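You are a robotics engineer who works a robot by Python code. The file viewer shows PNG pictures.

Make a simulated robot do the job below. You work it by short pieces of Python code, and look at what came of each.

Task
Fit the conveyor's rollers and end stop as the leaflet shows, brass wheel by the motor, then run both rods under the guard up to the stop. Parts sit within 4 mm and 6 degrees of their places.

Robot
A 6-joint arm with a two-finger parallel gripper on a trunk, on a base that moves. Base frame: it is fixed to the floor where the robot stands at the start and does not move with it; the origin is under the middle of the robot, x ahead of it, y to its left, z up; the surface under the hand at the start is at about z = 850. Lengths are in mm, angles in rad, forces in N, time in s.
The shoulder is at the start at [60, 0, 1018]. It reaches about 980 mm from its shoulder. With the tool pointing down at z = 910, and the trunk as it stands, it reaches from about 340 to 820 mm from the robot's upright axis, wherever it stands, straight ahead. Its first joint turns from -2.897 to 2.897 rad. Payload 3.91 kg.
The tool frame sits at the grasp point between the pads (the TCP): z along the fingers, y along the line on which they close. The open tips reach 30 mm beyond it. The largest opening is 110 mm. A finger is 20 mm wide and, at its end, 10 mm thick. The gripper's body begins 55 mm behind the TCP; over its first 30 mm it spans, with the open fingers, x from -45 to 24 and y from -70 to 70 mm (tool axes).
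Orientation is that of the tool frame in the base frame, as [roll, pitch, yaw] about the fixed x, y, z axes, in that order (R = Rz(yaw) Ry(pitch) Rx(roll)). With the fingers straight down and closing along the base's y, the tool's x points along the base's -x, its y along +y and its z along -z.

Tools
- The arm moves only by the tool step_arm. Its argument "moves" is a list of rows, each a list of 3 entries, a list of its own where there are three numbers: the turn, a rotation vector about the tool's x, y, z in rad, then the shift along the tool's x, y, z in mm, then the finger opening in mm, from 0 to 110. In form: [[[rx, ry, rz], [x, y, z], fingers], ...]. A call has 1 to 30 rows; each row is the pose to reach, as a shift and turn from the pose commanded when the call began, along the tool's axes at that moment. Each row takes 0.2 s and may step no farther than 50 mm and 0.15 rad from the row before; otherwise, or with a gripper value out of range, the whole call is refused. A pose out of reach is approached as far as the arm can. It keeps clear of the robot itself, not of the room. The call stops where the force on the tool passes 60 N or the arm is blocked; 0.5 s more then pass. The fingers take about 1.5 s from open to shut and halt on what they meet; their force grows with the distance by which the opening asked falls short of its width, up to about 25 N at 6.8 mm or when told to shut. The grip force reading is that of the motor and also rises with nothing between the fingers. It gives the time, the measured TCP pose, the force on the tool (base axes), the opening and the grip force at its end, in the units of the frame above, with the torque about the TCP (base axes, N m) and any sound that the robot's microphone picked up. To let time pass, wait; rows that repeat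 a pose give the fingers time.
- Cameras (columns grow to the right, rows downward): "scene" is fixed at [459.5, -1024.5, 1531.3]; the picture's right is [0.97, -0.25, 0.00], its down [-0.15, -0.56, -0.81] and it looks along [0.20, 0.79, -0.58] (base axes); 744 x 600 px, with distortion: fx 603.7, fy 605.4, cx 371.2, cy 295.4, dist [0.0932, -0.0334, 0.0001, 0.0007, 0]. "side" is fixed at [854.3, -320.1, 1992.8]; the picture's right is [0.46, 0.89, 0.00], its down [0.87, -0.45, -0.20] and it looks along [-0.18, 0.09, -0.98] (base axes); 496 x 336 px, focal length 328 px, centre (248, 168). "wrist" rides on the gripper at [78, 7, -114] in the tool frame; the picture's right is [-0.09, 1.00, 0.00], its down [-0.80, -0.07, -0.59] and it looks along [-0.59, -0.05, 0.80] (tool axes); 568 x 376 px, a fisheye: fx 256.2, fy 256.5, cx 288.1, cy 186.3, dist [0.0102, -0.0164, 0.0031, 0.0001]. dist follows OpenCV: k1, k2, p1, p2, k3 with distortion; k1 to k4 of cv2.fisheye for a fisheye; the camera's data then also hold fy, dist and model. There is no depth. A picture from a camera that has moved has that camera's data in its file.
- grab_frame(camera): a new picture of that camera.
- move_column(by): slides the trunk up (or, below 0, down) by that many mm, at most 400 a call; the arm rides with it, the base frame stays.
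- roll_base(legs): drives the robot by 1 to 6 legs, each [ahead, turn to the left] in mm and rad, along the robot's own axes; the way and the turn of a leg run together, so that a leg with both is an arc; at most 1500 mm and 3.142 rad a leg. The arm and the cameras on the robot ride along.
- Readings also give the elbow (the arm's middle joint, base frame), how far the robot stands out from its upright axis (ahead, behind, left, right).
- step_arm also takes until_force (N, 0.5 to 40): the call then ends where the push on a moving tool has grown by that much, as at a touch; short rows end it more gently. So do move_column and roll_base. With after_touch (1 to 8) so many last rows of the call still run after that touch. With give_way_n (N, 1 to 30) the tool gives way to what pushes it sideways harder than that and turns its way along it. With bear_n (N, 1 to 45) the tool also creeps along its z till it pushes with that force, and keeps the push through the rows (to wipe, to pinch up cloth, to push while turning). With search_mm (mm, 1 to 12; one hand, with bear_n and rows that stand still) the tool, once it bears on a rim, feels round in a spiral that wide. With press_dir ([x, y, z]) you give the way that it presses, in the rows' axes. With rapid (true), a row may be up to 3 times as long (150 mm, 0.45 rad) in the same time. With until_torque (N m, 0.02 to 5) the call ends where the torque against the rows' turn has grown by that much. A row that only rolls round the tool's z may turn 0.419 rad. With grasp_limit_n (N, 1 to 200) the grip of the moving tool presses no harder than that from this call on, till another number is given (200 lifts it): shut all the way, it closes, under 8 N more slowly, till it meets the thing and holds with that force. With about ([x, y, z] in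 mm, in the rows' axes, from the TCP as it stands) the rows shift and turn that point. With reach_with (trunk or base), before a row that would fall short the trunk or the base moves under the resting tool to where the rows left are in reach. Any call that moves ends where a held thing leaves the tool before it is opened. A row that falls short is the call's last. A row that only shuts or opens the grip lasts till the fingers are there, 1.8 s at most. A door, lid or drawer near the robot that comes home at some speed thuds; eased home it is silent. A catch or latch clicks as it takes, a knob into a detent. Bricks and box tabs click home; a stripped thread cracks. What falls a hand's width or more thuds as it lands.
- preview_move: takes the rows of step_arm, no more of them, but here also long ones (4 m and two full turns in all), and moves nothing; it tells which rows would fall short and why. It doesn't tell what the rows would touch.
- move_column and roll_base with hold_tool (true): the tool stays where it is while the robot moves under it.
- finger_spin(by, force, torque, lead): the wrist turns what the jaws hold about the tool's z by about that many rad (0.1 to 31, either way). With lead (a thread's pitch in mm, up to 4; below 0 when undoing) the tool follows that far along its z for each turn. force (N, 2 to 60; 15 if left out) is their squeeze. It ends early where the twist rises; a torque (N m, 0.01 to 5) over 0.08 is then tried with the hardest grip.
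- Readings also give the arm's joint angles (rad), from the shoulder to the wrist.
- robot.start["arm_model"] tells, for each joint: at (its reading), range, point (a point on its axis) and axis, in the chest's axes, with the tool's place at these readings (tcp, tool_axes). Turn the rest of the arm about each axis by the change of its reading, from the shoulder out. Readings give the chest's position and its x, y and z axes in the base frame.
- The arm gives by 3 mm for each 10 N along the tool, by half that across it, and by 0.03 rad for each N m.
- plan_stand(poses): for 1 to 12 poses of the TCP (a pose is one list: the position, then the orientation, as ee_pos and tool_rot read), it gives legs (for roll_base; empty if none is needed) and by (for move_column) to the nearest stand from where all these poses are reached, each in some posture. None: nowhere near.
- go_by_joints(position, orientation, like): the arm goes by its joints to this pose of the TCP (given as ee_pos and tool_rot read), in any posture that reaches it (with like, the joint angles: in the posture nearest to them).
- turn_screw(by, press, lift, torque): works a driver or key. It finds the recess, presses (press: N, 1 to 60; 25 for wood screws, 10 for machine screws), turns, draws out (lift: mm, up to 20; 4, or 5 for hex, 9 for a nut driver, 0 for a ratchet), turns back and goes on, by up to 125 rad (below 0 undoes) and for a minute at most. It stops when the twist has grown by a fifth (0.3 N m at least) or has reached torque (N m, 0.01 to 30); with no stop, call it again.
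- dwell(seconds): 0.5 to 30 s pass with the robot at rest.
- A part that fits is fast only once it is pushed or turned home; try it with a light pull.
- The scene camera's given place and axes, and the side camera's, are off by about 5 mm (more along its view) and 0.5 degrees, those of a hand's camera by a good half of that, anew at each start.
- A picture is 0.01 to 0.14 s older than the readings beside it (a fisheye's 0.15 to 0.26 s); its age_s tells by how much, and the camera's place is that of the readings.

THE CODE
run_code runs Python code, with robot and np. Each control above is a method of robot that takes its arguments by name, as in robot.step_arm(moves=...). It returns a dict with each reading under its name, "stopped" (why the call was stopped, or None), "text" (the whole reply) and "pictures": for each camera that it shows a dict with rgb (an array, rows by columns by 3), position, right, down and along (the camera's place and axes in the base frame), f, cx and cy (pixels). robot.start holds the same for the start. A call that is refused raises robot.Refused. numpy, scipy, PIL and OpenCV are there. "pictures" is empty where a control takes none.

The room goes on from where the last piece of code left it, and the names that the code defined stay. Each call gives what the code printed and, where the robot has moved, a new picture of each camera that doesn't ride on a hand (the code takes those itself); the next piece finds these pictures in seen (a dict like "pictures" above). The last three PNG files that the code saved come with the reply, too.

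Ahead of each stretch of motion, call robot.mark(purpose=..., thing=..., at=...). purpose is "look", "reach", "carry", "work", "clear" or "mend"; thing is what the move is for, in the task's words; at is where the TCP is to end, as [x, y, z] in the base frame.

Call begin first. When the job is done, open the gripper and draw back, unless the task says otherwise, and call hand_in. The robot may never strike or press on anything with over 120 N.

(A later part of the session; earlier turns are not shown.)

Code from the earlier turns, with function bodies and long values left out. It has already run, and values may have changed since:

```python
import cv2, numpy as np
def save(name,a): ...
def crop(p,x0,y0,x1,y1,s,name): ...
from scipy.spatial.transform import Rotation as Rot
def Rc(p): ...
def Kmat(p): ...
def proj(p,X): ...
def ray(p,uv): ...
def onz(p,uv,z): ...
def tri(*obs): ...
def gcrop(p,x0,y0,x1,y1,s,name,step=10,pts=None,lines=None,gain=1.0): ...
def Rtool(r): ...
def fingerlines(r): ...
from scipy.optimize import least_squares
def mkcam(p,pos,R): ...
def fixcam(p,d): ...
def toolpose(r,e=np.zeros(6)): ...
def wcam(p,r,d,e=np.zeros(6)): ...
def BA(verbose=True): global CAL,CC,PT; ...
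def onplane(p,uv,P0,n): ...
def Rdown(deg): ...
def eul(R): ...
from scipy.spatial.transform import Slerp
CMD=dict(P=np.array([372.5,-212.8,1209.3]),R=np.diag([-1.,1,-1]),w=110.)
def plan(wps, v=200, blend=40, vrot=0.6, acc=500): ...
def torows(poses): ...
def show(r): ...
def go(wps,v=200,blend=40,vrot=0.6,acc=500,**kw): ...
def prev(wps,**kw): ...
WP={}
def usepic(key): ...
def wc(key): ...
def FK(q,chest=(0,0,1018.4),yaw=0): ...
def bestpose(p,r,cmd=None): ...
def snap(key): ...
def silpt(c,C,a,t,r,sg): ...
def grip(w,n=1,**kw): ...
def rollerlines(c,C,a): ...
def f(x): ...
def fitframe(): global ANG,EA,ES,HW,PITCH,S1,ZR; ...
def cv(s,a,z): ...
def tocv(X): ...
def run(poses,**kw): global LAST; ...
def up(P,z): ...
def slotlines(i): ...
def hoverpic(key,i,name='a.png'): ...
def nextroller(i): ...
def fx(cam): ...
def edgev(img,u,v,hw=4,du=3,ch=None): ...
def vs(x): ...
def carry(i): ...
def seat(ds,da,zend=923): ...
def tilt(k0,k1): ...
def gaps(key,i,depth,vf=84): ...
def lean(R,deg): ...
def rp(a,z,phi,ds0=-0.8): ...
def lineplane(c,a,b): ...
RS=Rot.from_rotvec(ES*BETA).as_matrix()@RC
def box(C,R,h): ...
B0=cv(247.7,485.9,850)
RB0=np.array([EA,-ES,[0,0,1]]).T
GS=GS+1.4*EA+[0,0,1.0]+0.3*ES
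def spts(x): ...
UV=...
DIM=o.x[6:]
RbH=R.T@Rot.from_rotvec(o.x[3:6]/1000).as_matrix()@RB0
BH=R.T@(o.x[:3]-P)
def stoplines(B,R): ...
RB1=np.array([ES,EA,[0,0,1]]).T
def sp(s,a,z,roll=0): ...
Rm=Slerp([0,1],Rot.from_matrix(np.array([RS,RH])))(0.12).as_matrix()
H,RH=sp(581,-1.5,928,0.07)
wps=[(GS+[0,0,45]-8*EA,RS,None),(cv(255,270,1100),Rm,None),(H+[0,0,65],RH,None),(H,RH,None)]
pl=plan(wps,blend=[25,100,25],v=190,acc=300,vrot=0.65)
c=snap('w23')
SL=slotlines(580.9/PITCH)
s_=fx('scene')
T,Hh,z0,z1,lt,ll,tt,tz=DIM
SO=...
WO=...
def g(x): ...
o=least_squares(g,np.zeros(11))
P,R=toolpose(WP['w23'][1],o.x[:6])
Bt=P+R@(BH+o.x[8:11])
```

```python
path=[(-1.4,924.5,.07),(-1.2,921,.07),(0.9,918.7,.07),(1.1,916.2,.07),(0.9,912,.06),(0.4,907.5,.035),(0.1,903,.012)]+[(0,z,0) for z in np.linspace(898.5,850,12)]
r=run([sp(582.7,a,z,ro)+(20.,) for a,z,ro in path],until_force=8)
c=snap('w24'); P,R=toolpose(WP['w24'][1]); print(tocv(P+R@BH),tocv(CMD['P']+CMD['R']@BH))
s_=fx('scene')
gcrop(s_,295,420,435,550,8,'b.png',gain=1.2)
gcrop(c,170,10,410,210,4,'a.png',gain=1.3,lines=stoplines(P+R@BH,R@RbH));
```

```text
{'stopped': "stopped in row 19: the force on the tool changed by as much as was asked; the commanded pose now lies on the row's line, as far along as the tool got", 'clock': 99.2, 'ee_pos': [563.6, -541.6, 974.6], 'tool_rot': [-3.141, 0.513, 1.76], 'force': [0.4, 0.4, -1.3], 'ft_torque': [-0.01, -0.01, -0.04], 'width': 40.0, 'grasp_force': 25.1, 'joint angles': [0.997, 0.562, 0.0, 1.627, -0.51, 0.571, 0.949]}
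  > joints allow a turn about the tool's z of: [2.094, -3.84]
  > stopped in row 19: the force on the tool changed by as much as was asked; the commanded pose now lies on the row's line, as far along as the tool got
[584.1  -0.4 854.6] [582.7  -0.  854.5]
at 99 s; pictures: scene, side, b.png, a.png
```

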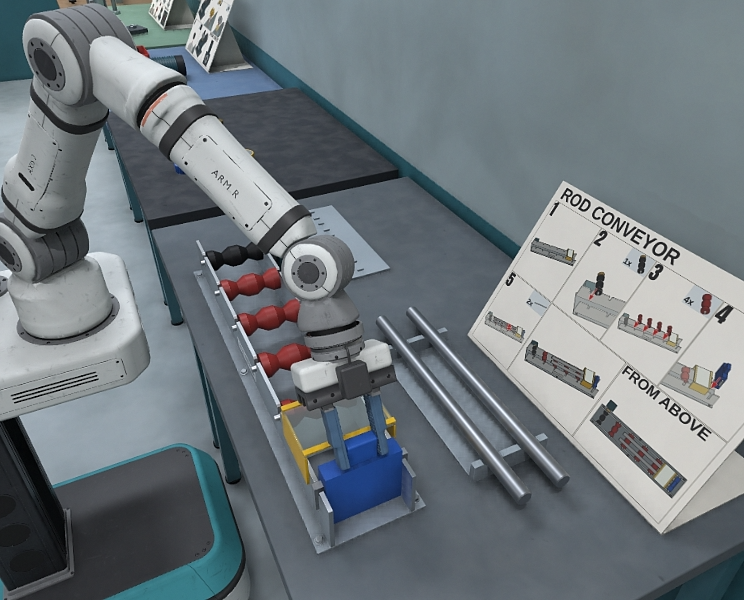

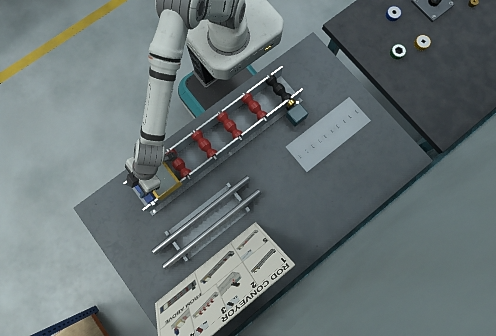

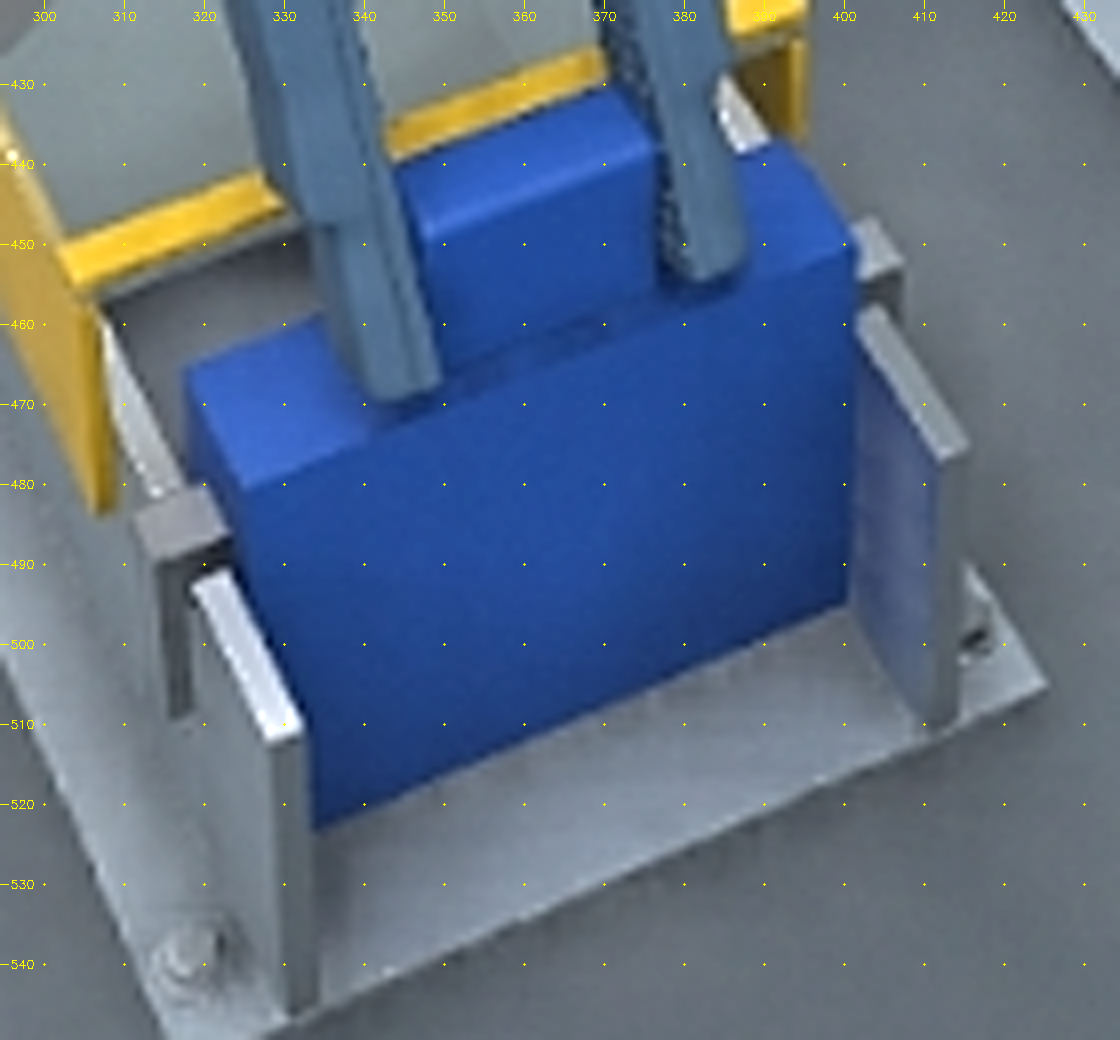

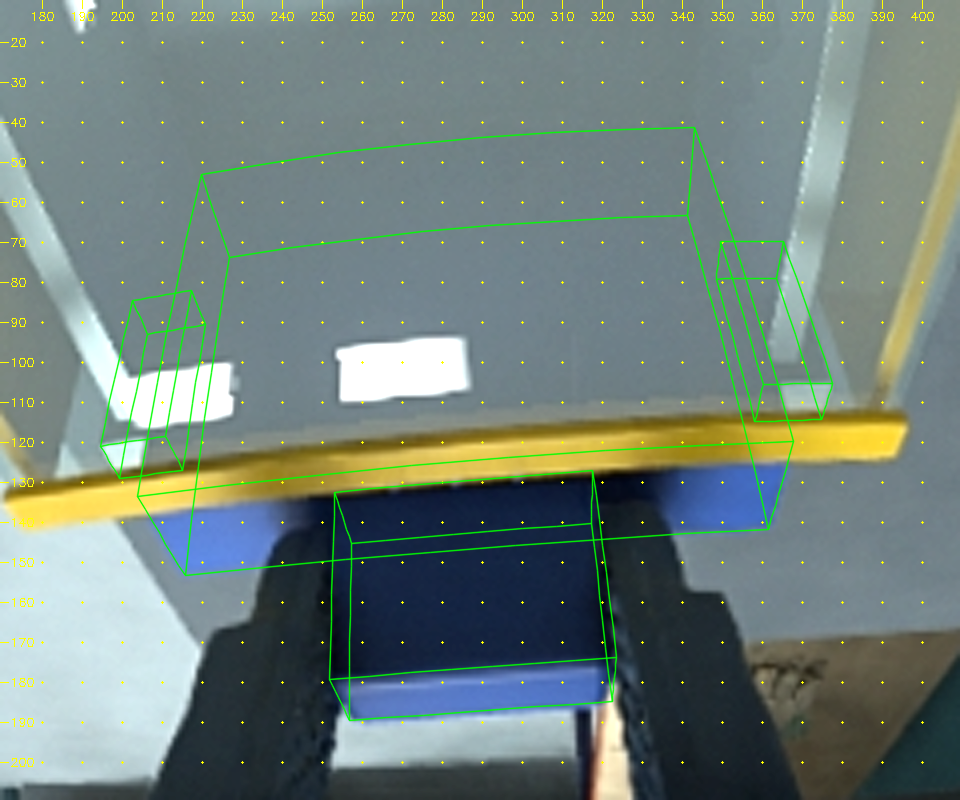

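```python
RR=Rdown(10.96-90); print(RR[:,0]@ES)
robot.mark(purpose='clear',thing='end stop',at=list(CMD['P']-CMD['R'][:,2]*50))
grip(54)
robot.mark(purpose='reach',thing='first rod',at=list(cv(483,180,903)))
wps=[(CMD['P']-CMD['R'][:,2]*70,None,54),(cv(483,180,1030),RR,44),(cv(483,180,950),RR,44)]
prev(wps,blend=[25,40])
r=go(wps,blend=[25,40],v=170,acc=350,vrot=0.65)
c=snap('w25')
def rodlines(c,A,B,r=9):
    a=(B-A)/np.linalg.norm(B-A); n=np.cross(a,[0,0,1.]);n/=np.linalg.norm(n);m=np.cross(a,n)
    L=[[silpt(c,A,a,t,r,sg) for t in np.linspace(0,np.linalg.norm(B-A),12)] for sg in (-1,1)]
    for E in (A,B): L.append([E+r*(n*np.cos(t)+m*np.sin(t)) for t in np.linspace(0,2*np.pi,17)])
    return L
gcrop(c,170,0,440,230,4,'a.png',gain=1.2,lines=rodlines(c,cv(283,180,879),cv(683,180,879))+rodlines(c,cv(283,240,879),cv(683,240,879)))
s_=fx('scene')
gcrop(s_,365,295,580,515,5,'b.png',gain=1.1,lines=rodlines(s_,cv(281,180,879),cv(681,180,879))+rodlines(s_,cv(281,240,879),cv(681,240,879))+fingerlines(WP['w25'][1]));
```

```text
-0.9999999984686108
{'stopped': None, 'clock': 100.0, 'ee_pos': [564.0, -540.4, 973.8], 'tool_rot': [-3.141, 0.513, 1.76], 'force': [0.2, -0.6, 0.4], 'ft_torque': [-0.03, 0.0, -0.02], 'width': 53.9, 'grasp_force': 0.1, 'joint angles': [0.995, 0.559, 0.0, 1.63, -0.513, 0.569, 0.951]}
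  > mean force: [0.33, -0.05, -0.62]
  > joints allow a turn about the tool's z of: [2.094, -3.84]
  off [-0.2  0.2 -0.8] [-0.0025  0.001  -0.0006]
11 every row is in reach
{'stopped': None, 'clock': 102.8, 'ee_pos': [725.4, -417.5, 950.2], 'tool_rot': [-3.141, 0.004, 1.763], 'force': [0.3, 0.0, -0.3], 'ft_torque': [0.01, -0.02, 0.04], 'width': 43.9, 'grasp_force': 0.1, 'joint angles': [0.78, 0.864, 0.0, 1.068, -0.003, 1.208, 0.782]}
  > joints allow a turn about the tool's z of: [2.094, -3.665]
  off [1.7 0.4 0.2] [-0.004  -0.0002  0.0009]
at 103 s; pictures: scene, side, a.png, b.png
```

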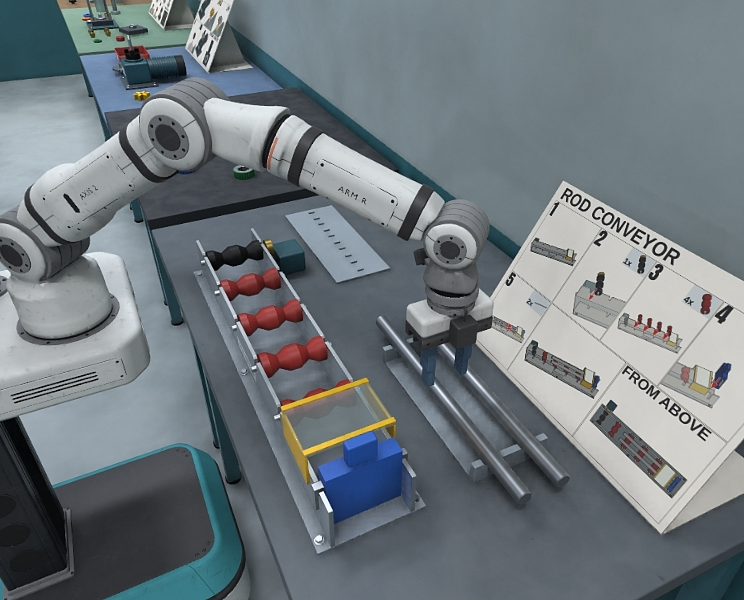

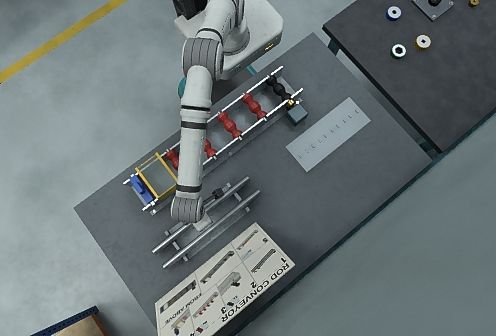

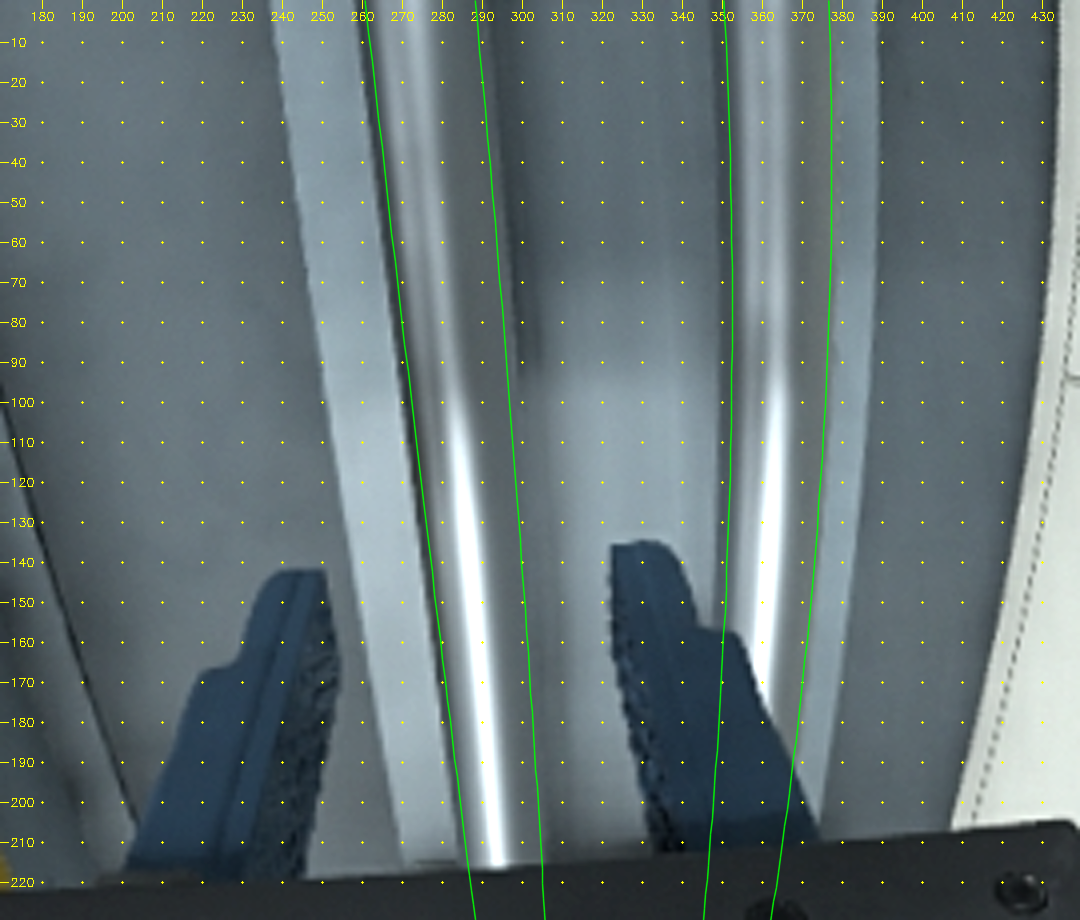

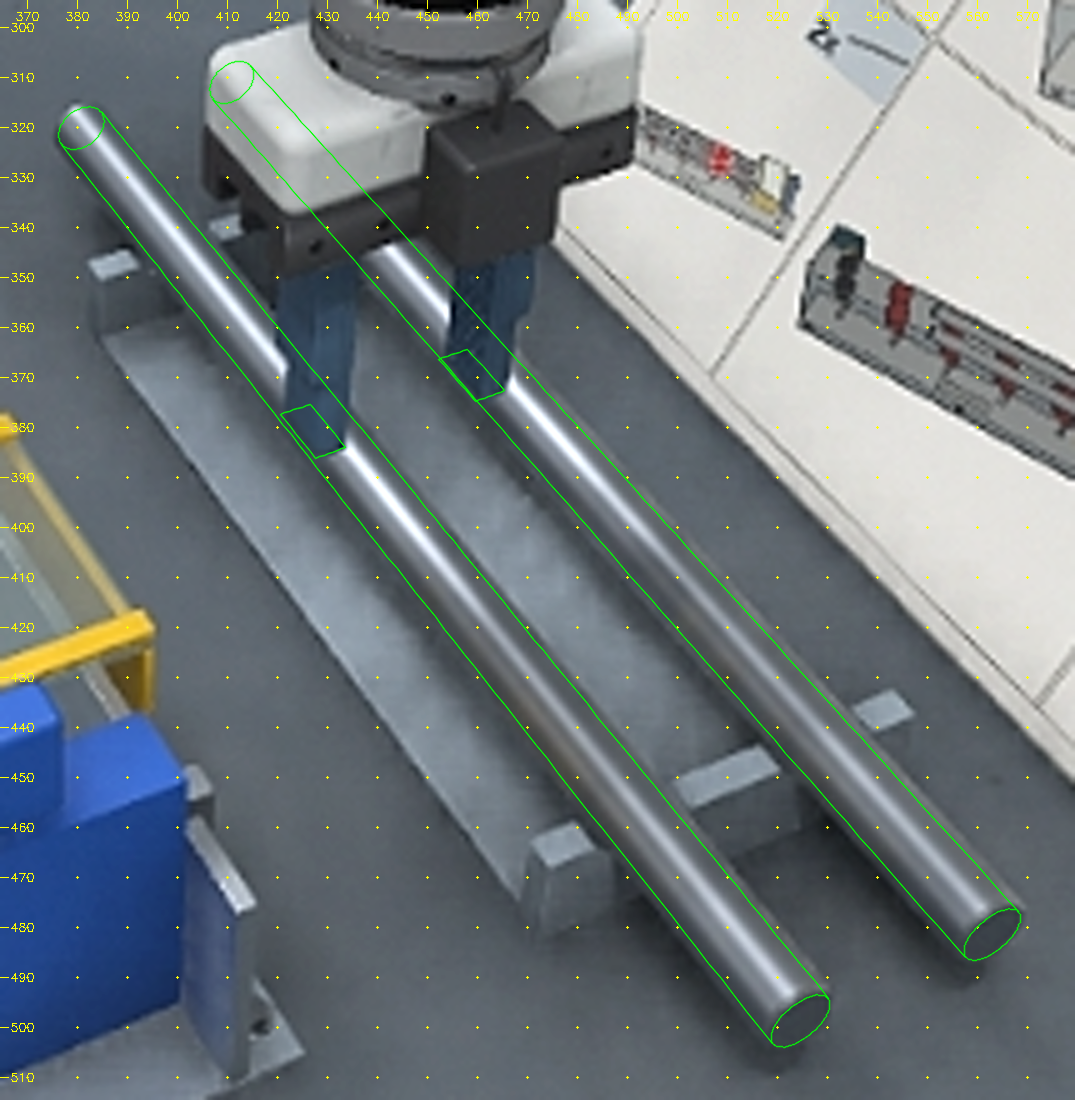

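```python
GA=cv(483,179.4,902.5)
r=go([(GA,RR,40)],v=80,acc=300)
r=grip(5); assert 17<r['width']<22
snap('w26')
robot.mark(purpose='carry',thing='first rod',at=list(cv(254,24,950)))
r=go([(up(GA,1020),RR,None),(cv(254,24,1020),RR,None),(cv(254,24,972),RR,None)],blend=[50,25],v=140,acc=250)
c=snap('w27'); P,R=toolpose(WP['w27'][1]); print(tocv(P))
RLN=lambda c:sum([rollerlines(c,cv(i*PITCH,0,904),EA)[:2] for i in range(5)],[])
gcrop(c,170,0,410,230,4,'a.png',gain=1.2,lines=rodlines(c,P+R@[200,0,23.5],P+R@[-200,0,23.5],10)+sum([rollerlines(c,cv(i*PITCH,0,904),EA)[:2] for i in (2,3)],[]))
s_=fx('scene')
gcrop(s_,195,215,410,450,5,'b.png',gain=1.1,lines=rodlines(s_,P+R@[200,0,23.5],P+R@[-200,0,23.5],10));
```

```text
{'stopped': None, 'clock': 104.1, 'ee_pos': [723.7, -417.5, 901.7], 'tool_rot': [-3.142, 0.0, 1.764], 'force': [0.2, -0.4, -0.1], 'ft_torque': [0.0, -0.01, -0.01], 'width': 40.8, 'grasp_force': 0.0, 'joint angles': [0.784, 0.909, 0.0, 1.114, 0.0, 1.119, 0.777]}
  > joints allow a turn about the tool's z of: [2.094, -3.665]
  off [ 0.6  0.5 -0.8] [ 0.0001 -0.0004  0.0019]
{'stopped': None, 'clock': 104.9, 'ee_pos': [723.5, -417.9, 903.4], 'tool_rot': [-3.142, 0.0, 1.764], 'force': [0.6, 0.1, -0.1], 'ft_torque': [-0.03, 0.01, -0.03], 'width': 21.6, 'grasp_force': 24.4, 'joint angles': [0.784, 0.908, 0.0, 1.112, 0.0, 1.121, 0.778]}
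  > mean force: [-0.36, 0.02, -0.32]
  > joints allow a turn about the tool's z of: [2.094, -3.665]
  off [0.4 0.1 0.9] [ 0.0001 -0.0004  0.0019]
{'stopped': None, 'clock': 109.0, 'ee_pos': [526.6, -221.6, 971.5], 'tool_rot': [-3.142, 0.0, 1.764], 'force': [-0.4, -0.4, -11.6], 'ft_torque': [-0.06, 0.0, -0.02], 'width': 21.6, 'grasp_force': 24.2, 'joint angles': [0.66, 0.211, 0.0, 2.108, 0.0, 0.822, 0.901]}
  > joints allow a turn about the tool's z of: [2.094, -3.84]
  off [-0.4  1.1 -0.5] [ 0.0001 -0.0004  0.0019]
[254.2  23.6 971.8]
at 109 s; pictures: scene, side, a.png, b.png
```

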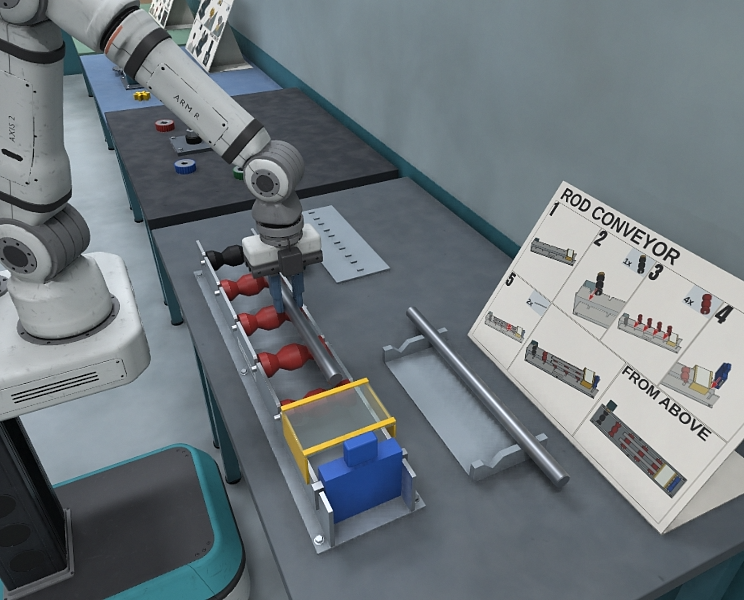

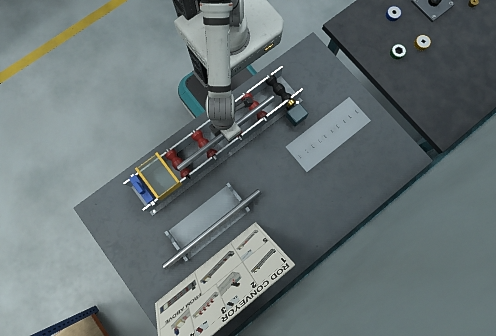

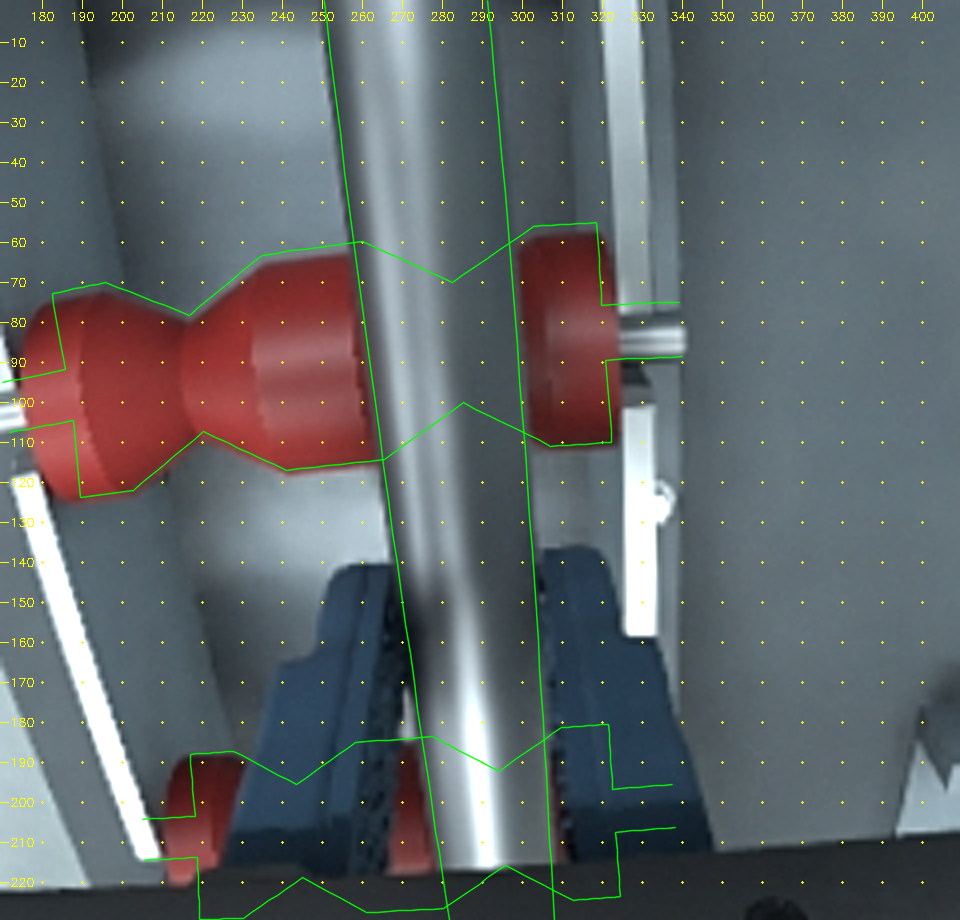

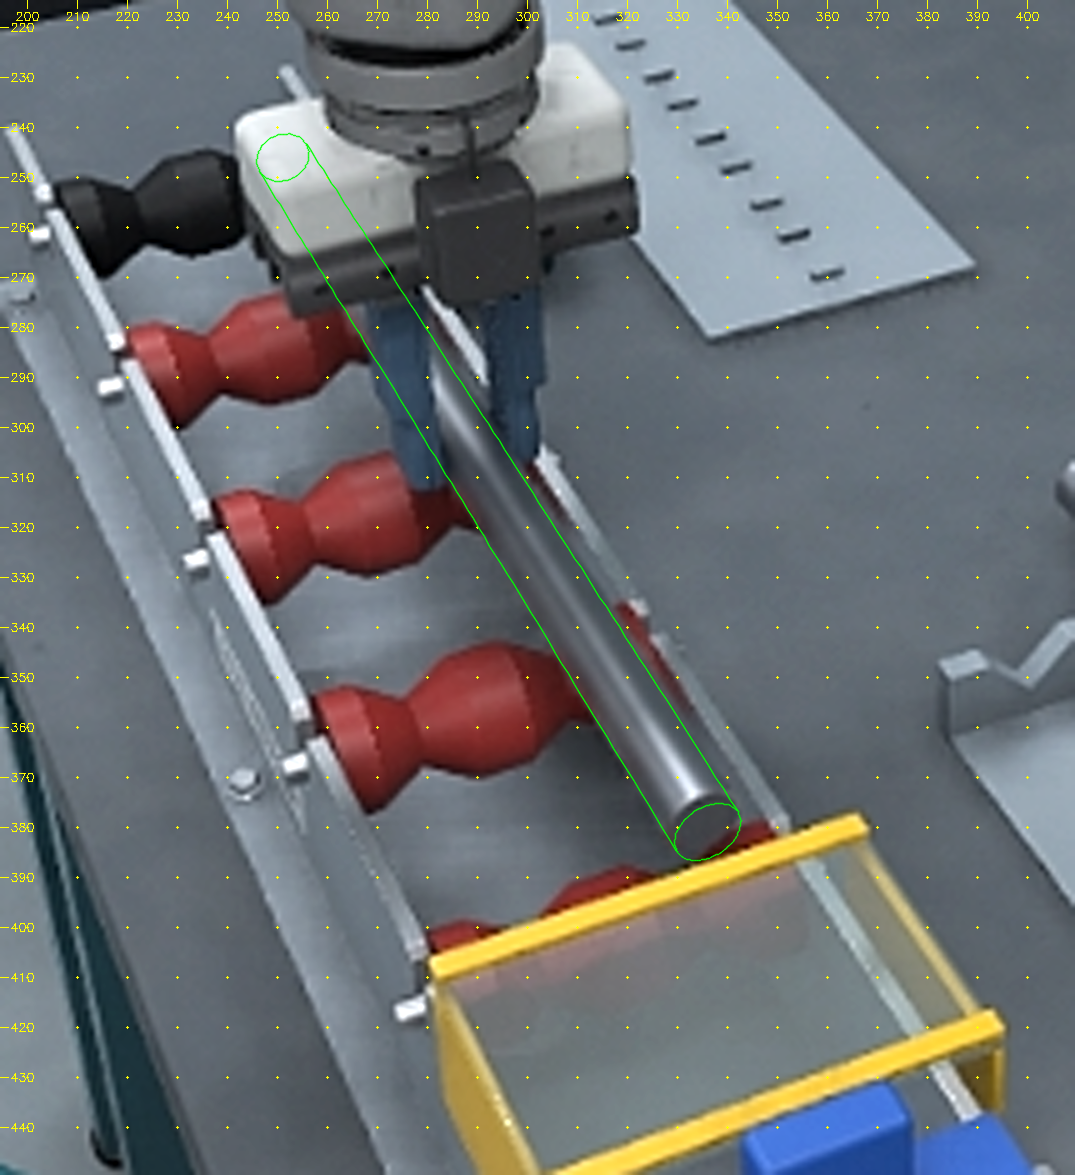

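```python
r=run([(cv(254,24.2,z),RR,5.) for z in np.linspace(968,948,6)],until_force=10)
assert r['ee_pos'][2]<956
robot.mark(purpose='clear',thing='first rod',at=list(cv(254,24,985)))
grip(33)
robot.mark(purpose='reach',thing='first rod, rear end',at=list(cv(31,24,957.5)))
r=go([(cv(254,24,977),RR,33),(cv(254,24,995),RR,33),(cv(31,24,995),RR,4),(cv(31,24,957.5),RR,4)],blend=[0,20,18],v=150,acc=350)
c=snap('w28'); P,R=toolpose(WP['w28'][1]); print(tocv(P))
gcrop(c,170,0,410,230,4,'a.png',gain=1.2,lines=rodlines(c,cv(54,24,927.8),cv(454,24,927.8),11))
s_=fx('scene')
gcrop(s_,195,215,410,450,5,'b.png',gain=1.1,lines=rodlines(s_,cv(54,24,927.8),cv(454,24,927.8),11));
```

```text
{'stopped': "stopped in row 6: the force on the tool changed by as much as was asked; the commanded pose now lies on the row's line, as far along as the tool got", 'clock': 111.1, 'ee_pos': [527.9, -222.4, 951.2], 'tool_rot': [-3.14, -0.001, 1.766], 'force': [-1.6, -0.2, -11.8], 'ft_torque': [-0.1, 0.03, -0.02], 'width': 21.6, 'grasp_force': 25.2, 'joint angles': [0.663, 0.246, 0.0, 2.126, 0.0, 0.77, 0.897]}
  > joints allow a turn about the tool's z of: [2.094, -3.84]
  > stopped in row 6: the force on the tool changed by as much as was asked; the commanded pose now lies on the row's line, as far along as the tool got
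{'stopped': None, 'clock': 111.9, 'ee_pos': [528.1, -222.4, 951.0], 'tool_rot': [-3.14, 0.0, 1.766], 'force': [0.3, 0.1, 0.4], 'ft_torque': [0.02, 0.04, -0.04], 'width': 32.8, 'grasp_force': 0.1, 'joint angles': [0.663, 0.25, 0.0, 2.126, 0.0, 0.768, 0.897]}
  > mean force: [-0.34, -0.18, -2.08]
  > joints allow a turn about the tool's z of: [2.094, -3.84]
  off [ 0.9  0.3 -0.2] [-0.0003  0.0016  0.0039]
{'stopped': None, 'clock': 114.9, 'ee_pos': [485.8, -3.7, 957.5], 'tool_rot': [3.14, 0.0, 1.764], 'force': [0.4, 0.3, -0.4], 'ft_torque': [-0.01, 0.02, 0.0], 'width': 3.3, 'grasp_force': 0.0, 'joint angles': [0.106, 0.052, 0.0, 2.37, 0.002, 0.719, 1.456]}
  > joints allow a turn about the tool's z of: [1.571, -4.363]
  off [1.1 0.1 0. ] [ 0.0003 -0.0016  0.0019]
[ 31.6  24.5 957.6]
at 115 s; pictures: scene, side, a.png, b.png
```

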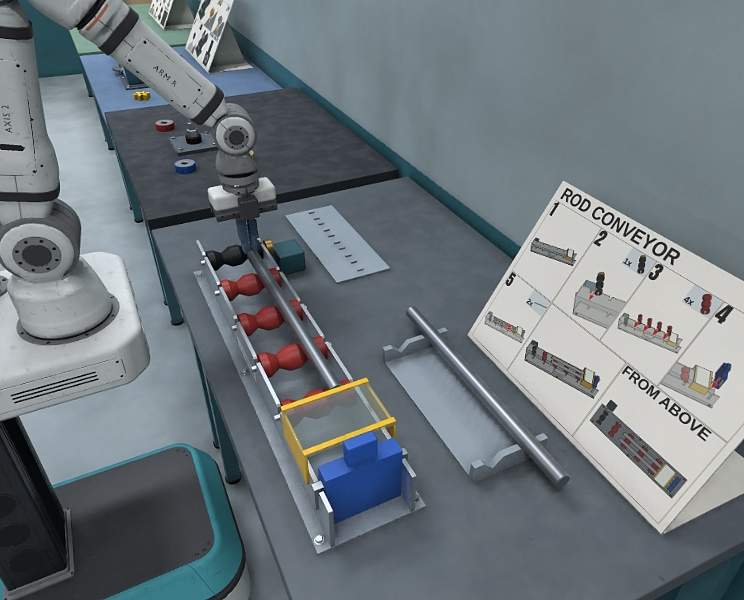

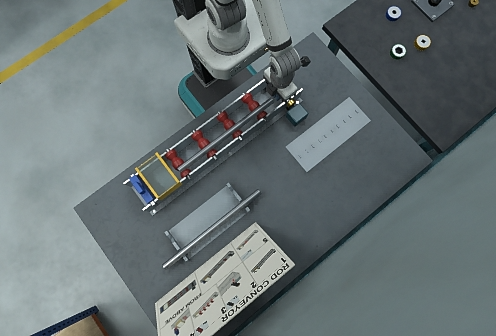

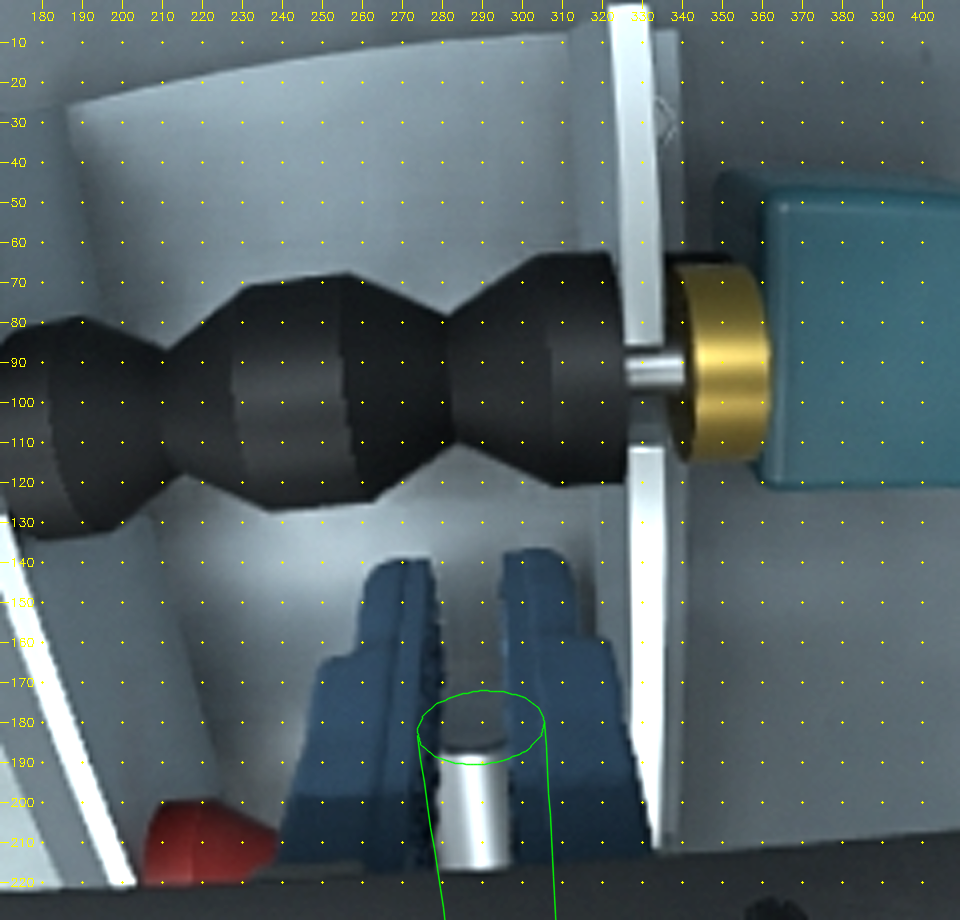

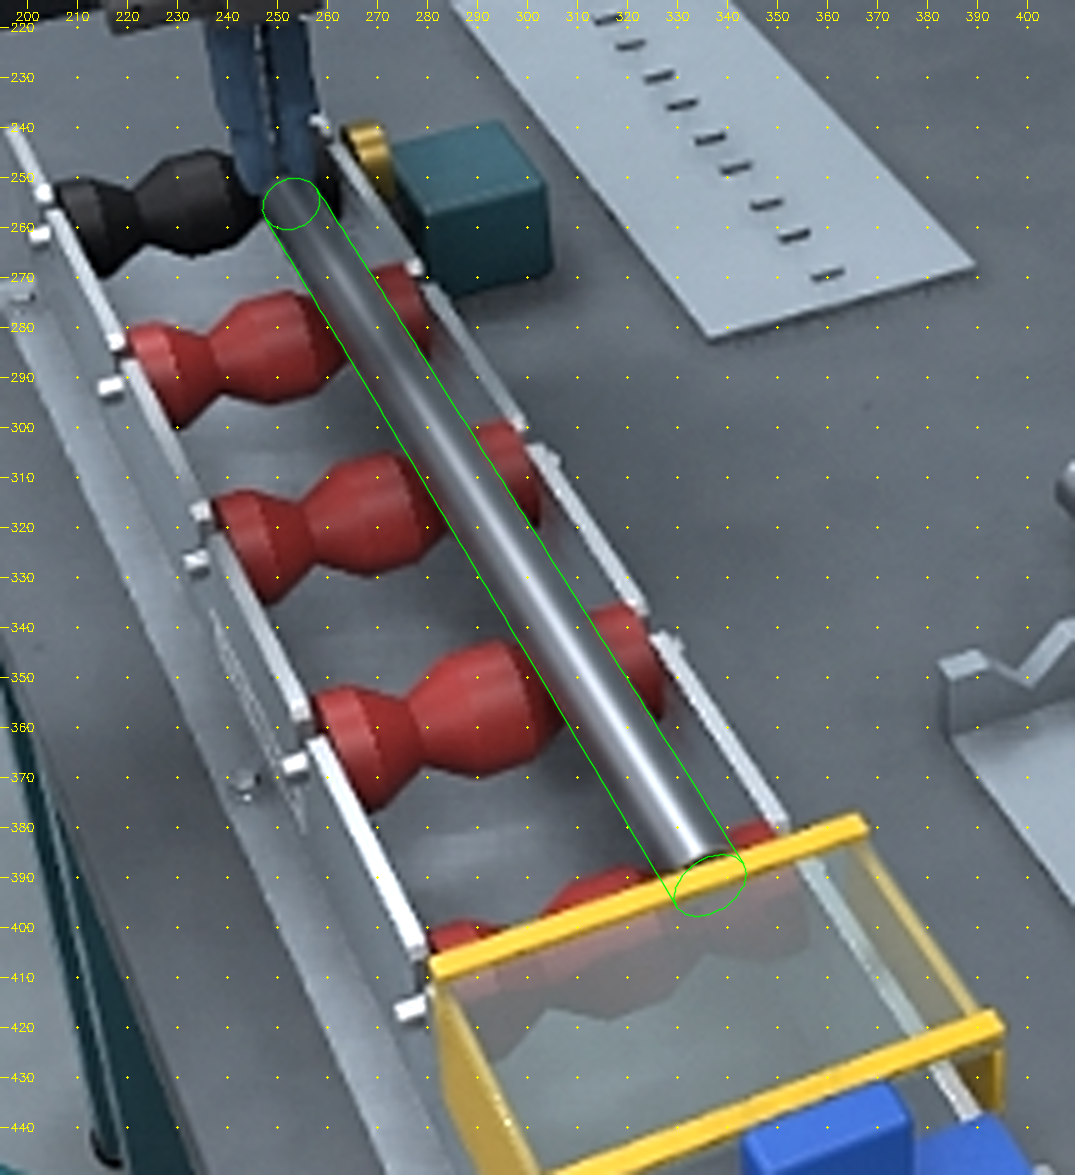

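```python
robot.mark(purpose='work',thing='first rod',at=list(cv(160,24,957.5)))
ss=list(np.linspace(36,150,24))+[153,156,158.5,161,163,165]
r=run([(cv(s,24,957.5),RR,4.) for s in ss],until_force=10)
c=snap('w29'); P,R=toolpose(WP['w29'][1]); print(tocv(P))
gcrop(c,170,0,410,230,4,'a.png',gain=1.2,lines=rodlines(c,cv(169,24,927.8),cv(569,24,927.8),11))
s_=fx('scene')
gcrop(s_,290,400,430,520,8,'b.png',gain=1.3)
d_=fx('side')
gcrop(d_,115,140,200,220,12,'c.png',gain=1.3);
```

```text
{'stopped': "stopped in row 30: the force on the tool changed by as much as was asked; the commanded pose now lies on the row's line, as far along as the tool got", 'clock': 121.6, 'ee_pos': [509.1, -129.2, 958.5], 'tool_rot': [3.139, -0.008, 1.765], 'force': [-0.1, 4.4, 0.1], 'ft_torque': [0.08, 0.0, 0.0], 'width': 3.3, 'grasp_force': 0.1, 'joint angles': [0.466, 0.131, 0.0, 2.267, 0.01, 0.745, 1.086]}
  > joints allow a turn about the tool's z of: [1.92, -4.014]
  > stopped in row 30: the force on the tool changed by as much as was asked; the commanded pose now lies on the row's line, as far along as the tool got
[159.7  24.2 958.3]
at 122 s; pictures: scene, side, a.png, b.png, c.png
```

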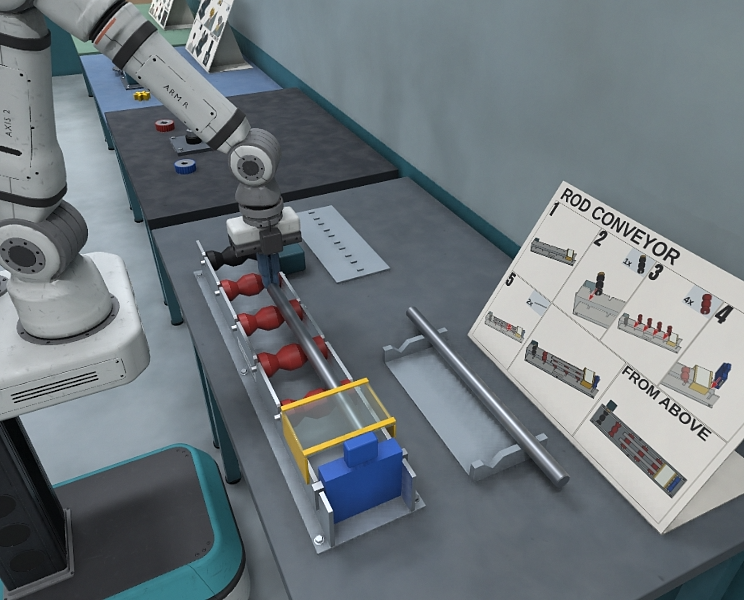

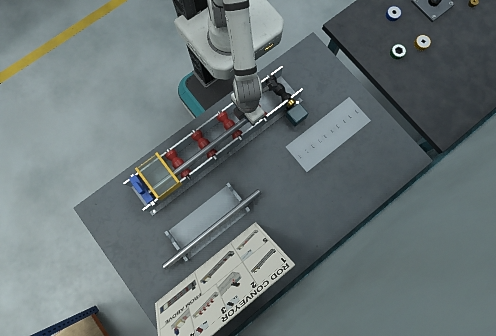

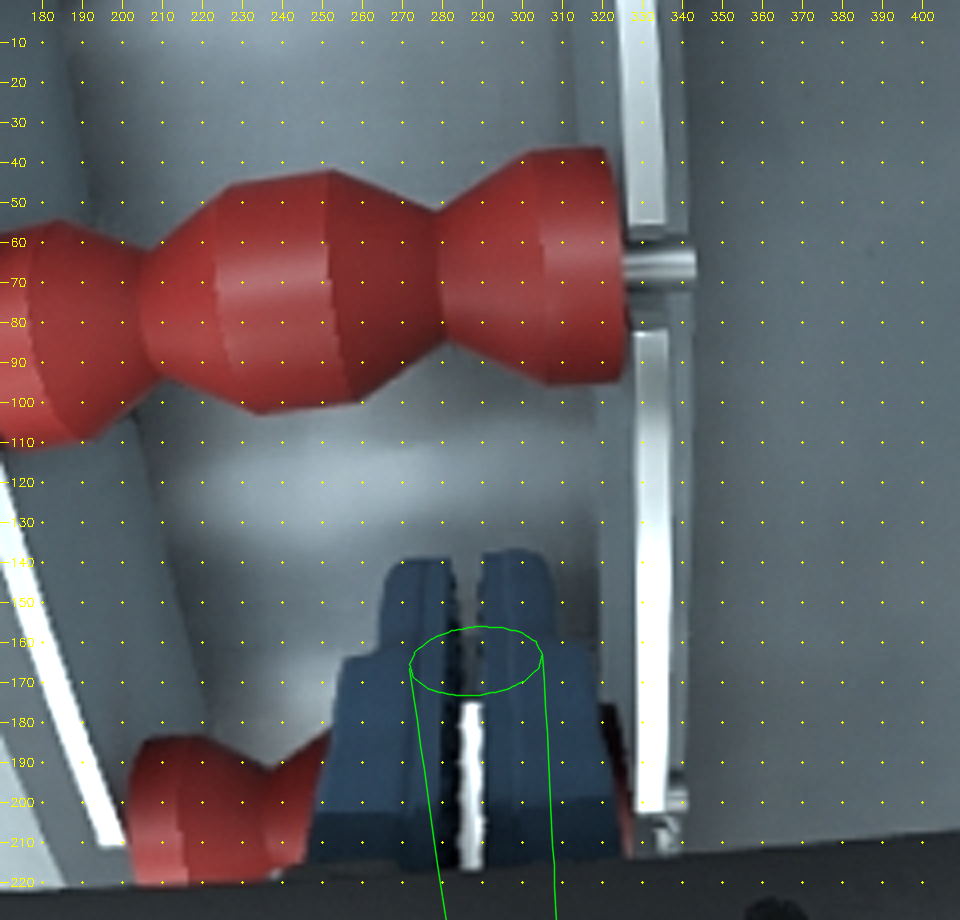

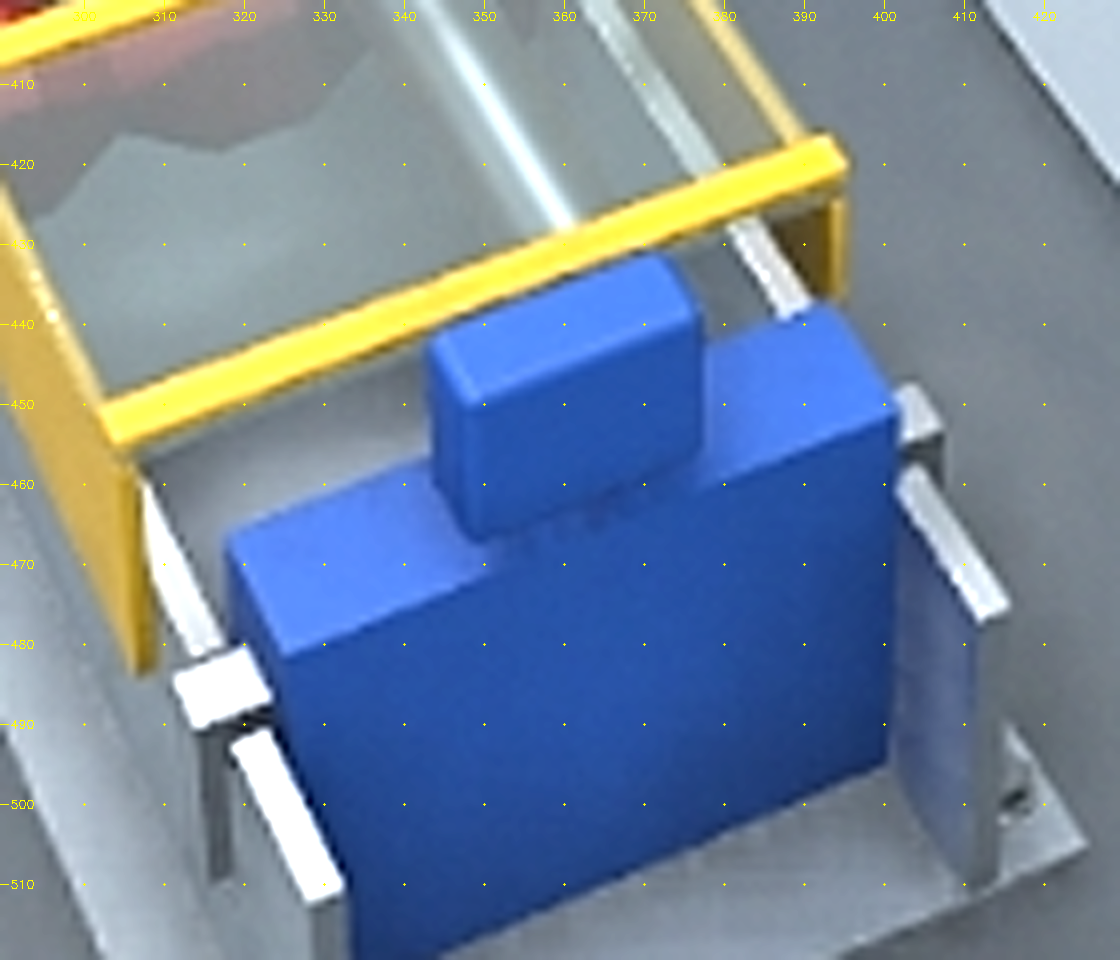

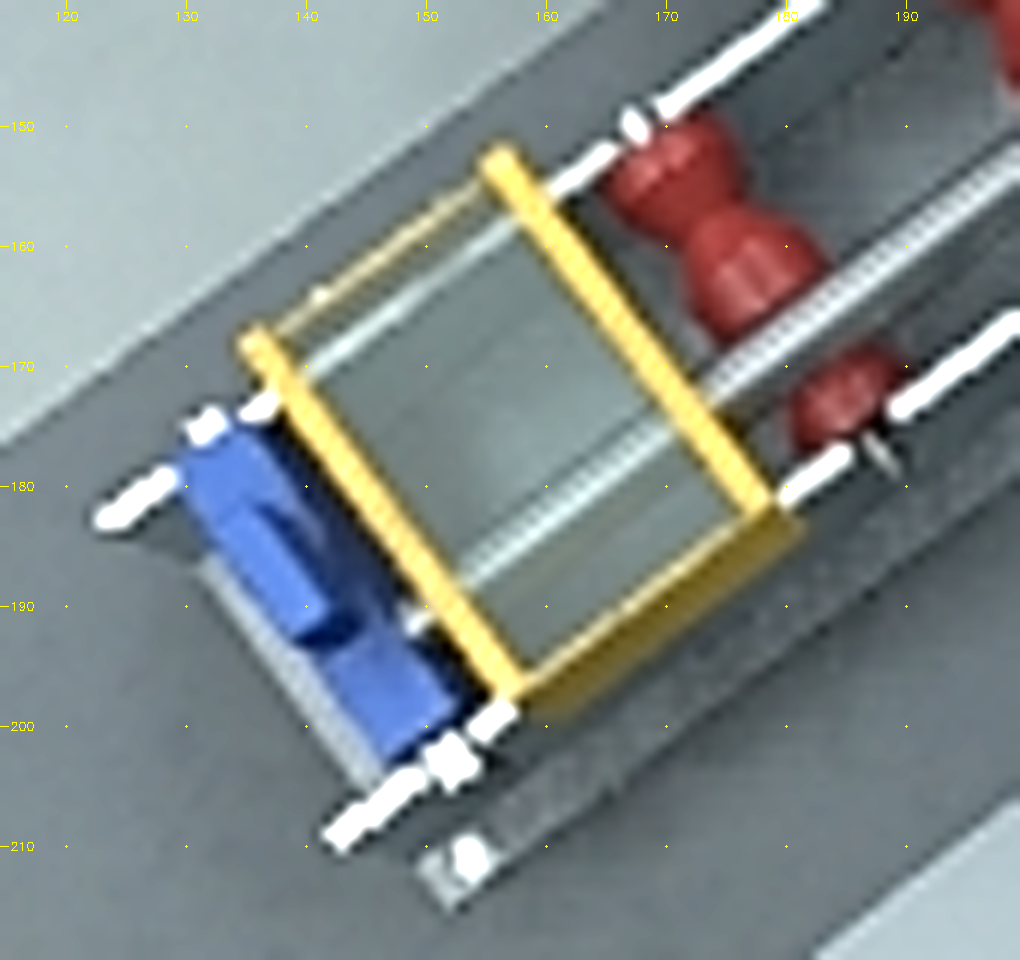

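```python
GB=cv(483,239.4,902.5)
robot.mark(purpose='reach',thing='second rod',at=list(GB))
s0=tocv(CMD['P'])[0]
first=[(cv(s0-2,24,957.5),RR,4.)]
keep=dict(CMD); CMD['P']=first[0][0]
pl=plan([(cv(s0-9,24,985),RR,4),(cv(s0-9,24,1005),RR,10),(up(GB,1000),RR,42),(GB,RR,42)],blend=[8,25,45],v=190,acc=300)
CMD.update(keep)
print(len(pl),robot.preview_move(moves=torows(first+pl+[(up(GB,1000),RR,42)]))['text'])
r=run(first+pl); assert not r['stopped'] and np.linalg.norm(r['force'])<3
r=grip(5); assert 19<r['width']<23
robot.mark(purpose='carry',thing='second rod',at=list(cv(254,-24,951)))
r=go([(up(GB,1020),RR,None),(cv(254,-24,1020),RR,None),(cv(254,-24,972),RR,None)],blend=[50,25],v=140,acc=250)
c=snap('w30'); P,R=toolpose(WP['w30'][1]); print(tocv(P))
gcrop(c,170,0,410,230,4,'a.png',gain=1.2,lines=rodlines(c,P+R@[200,0,23.5],P+R@[-200,0,23.5],11)+rodlines(c,cv(170,24,927.8),cv(570,24,927.8),11)+sum([rollerlines(c,cv(i*PITCH,0,904),EA)[:2] for i in (2,3)],[]))
s_=fx('scene')
gcrop(s_,195,215,410,450,5,'b.png',gain=1.1,lines=rodlines(s_,P+R@[200,0,23.5],P+R@[-200,0,23.5],11));
```

```text
17 every row is in reach
{'stopped': None, 'clock': 125.6, 'ee_pos': [782.2, -409.7, 902.4], 'tool_rot': [3.136, -0.002, 1.765], 'force': [0.3, 0.1, 0.2], 'ft_torque': [-0.04, -0.02, 0.0], 'width': 41.5, 'grasp_force': 0.0, 'joint angles': [0.73, 1.061, 0.0, 0.81, 0.003, 1.269, 0.829]}
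  > joints allow a turn about the tool's z of: [2.094, -3.84]
  off [ 0.2 -3.1 -0.1] [ 0.003  -0.0051  0.0029]
{'stopped': None, 'clock': 126.4, 'ee_pos': [782.5, -410.0, 903.0], 'tool_rot': [3.136, 0.0, 1.765], 'force': [2.5, 0.8, 0.1], 'ft_torque': [-0.01, -0.06, -0.02], 'width': 21.9, 'grasp_force': 24.7, 'joint angles': [0.73, 1.061, 0.0, 0.806, 0.005, 1.271, 0.829]}
  > mean force: [0.82, 0.14, -0.04]
  > joints allow a turn about the tool's z of: [2.094, -3.84]
  off [ 0.5 -3.4  0.5] [ 0.0011 -0.0055  0.0029]
{'stopped': None, 'clock': 131.1, 'ee_pos': [479.4, -235.3, 972.0], 'tool_rot': [3.137, 0.001, 1.764], 'force': [-0.9, -0.4, -12.3], 'ft_torque': [-0.08, 0.01, -0.01], 'width': 21.9, 'grasp_force': 25.0, 'joint angles': [0.749, 0.138, 0.0, 2.208, 0.003, 0.791, 0.808]}
  > joints allow a turn about the tool's z of: [2.094, -3.84]
  off [-0.5 -3.4  0. ] [-0.0001 -0.0047  0.0019]
[256.7 -24.3 972. ]
at 131 s; pictures: scene, side, a.png, b.png
```

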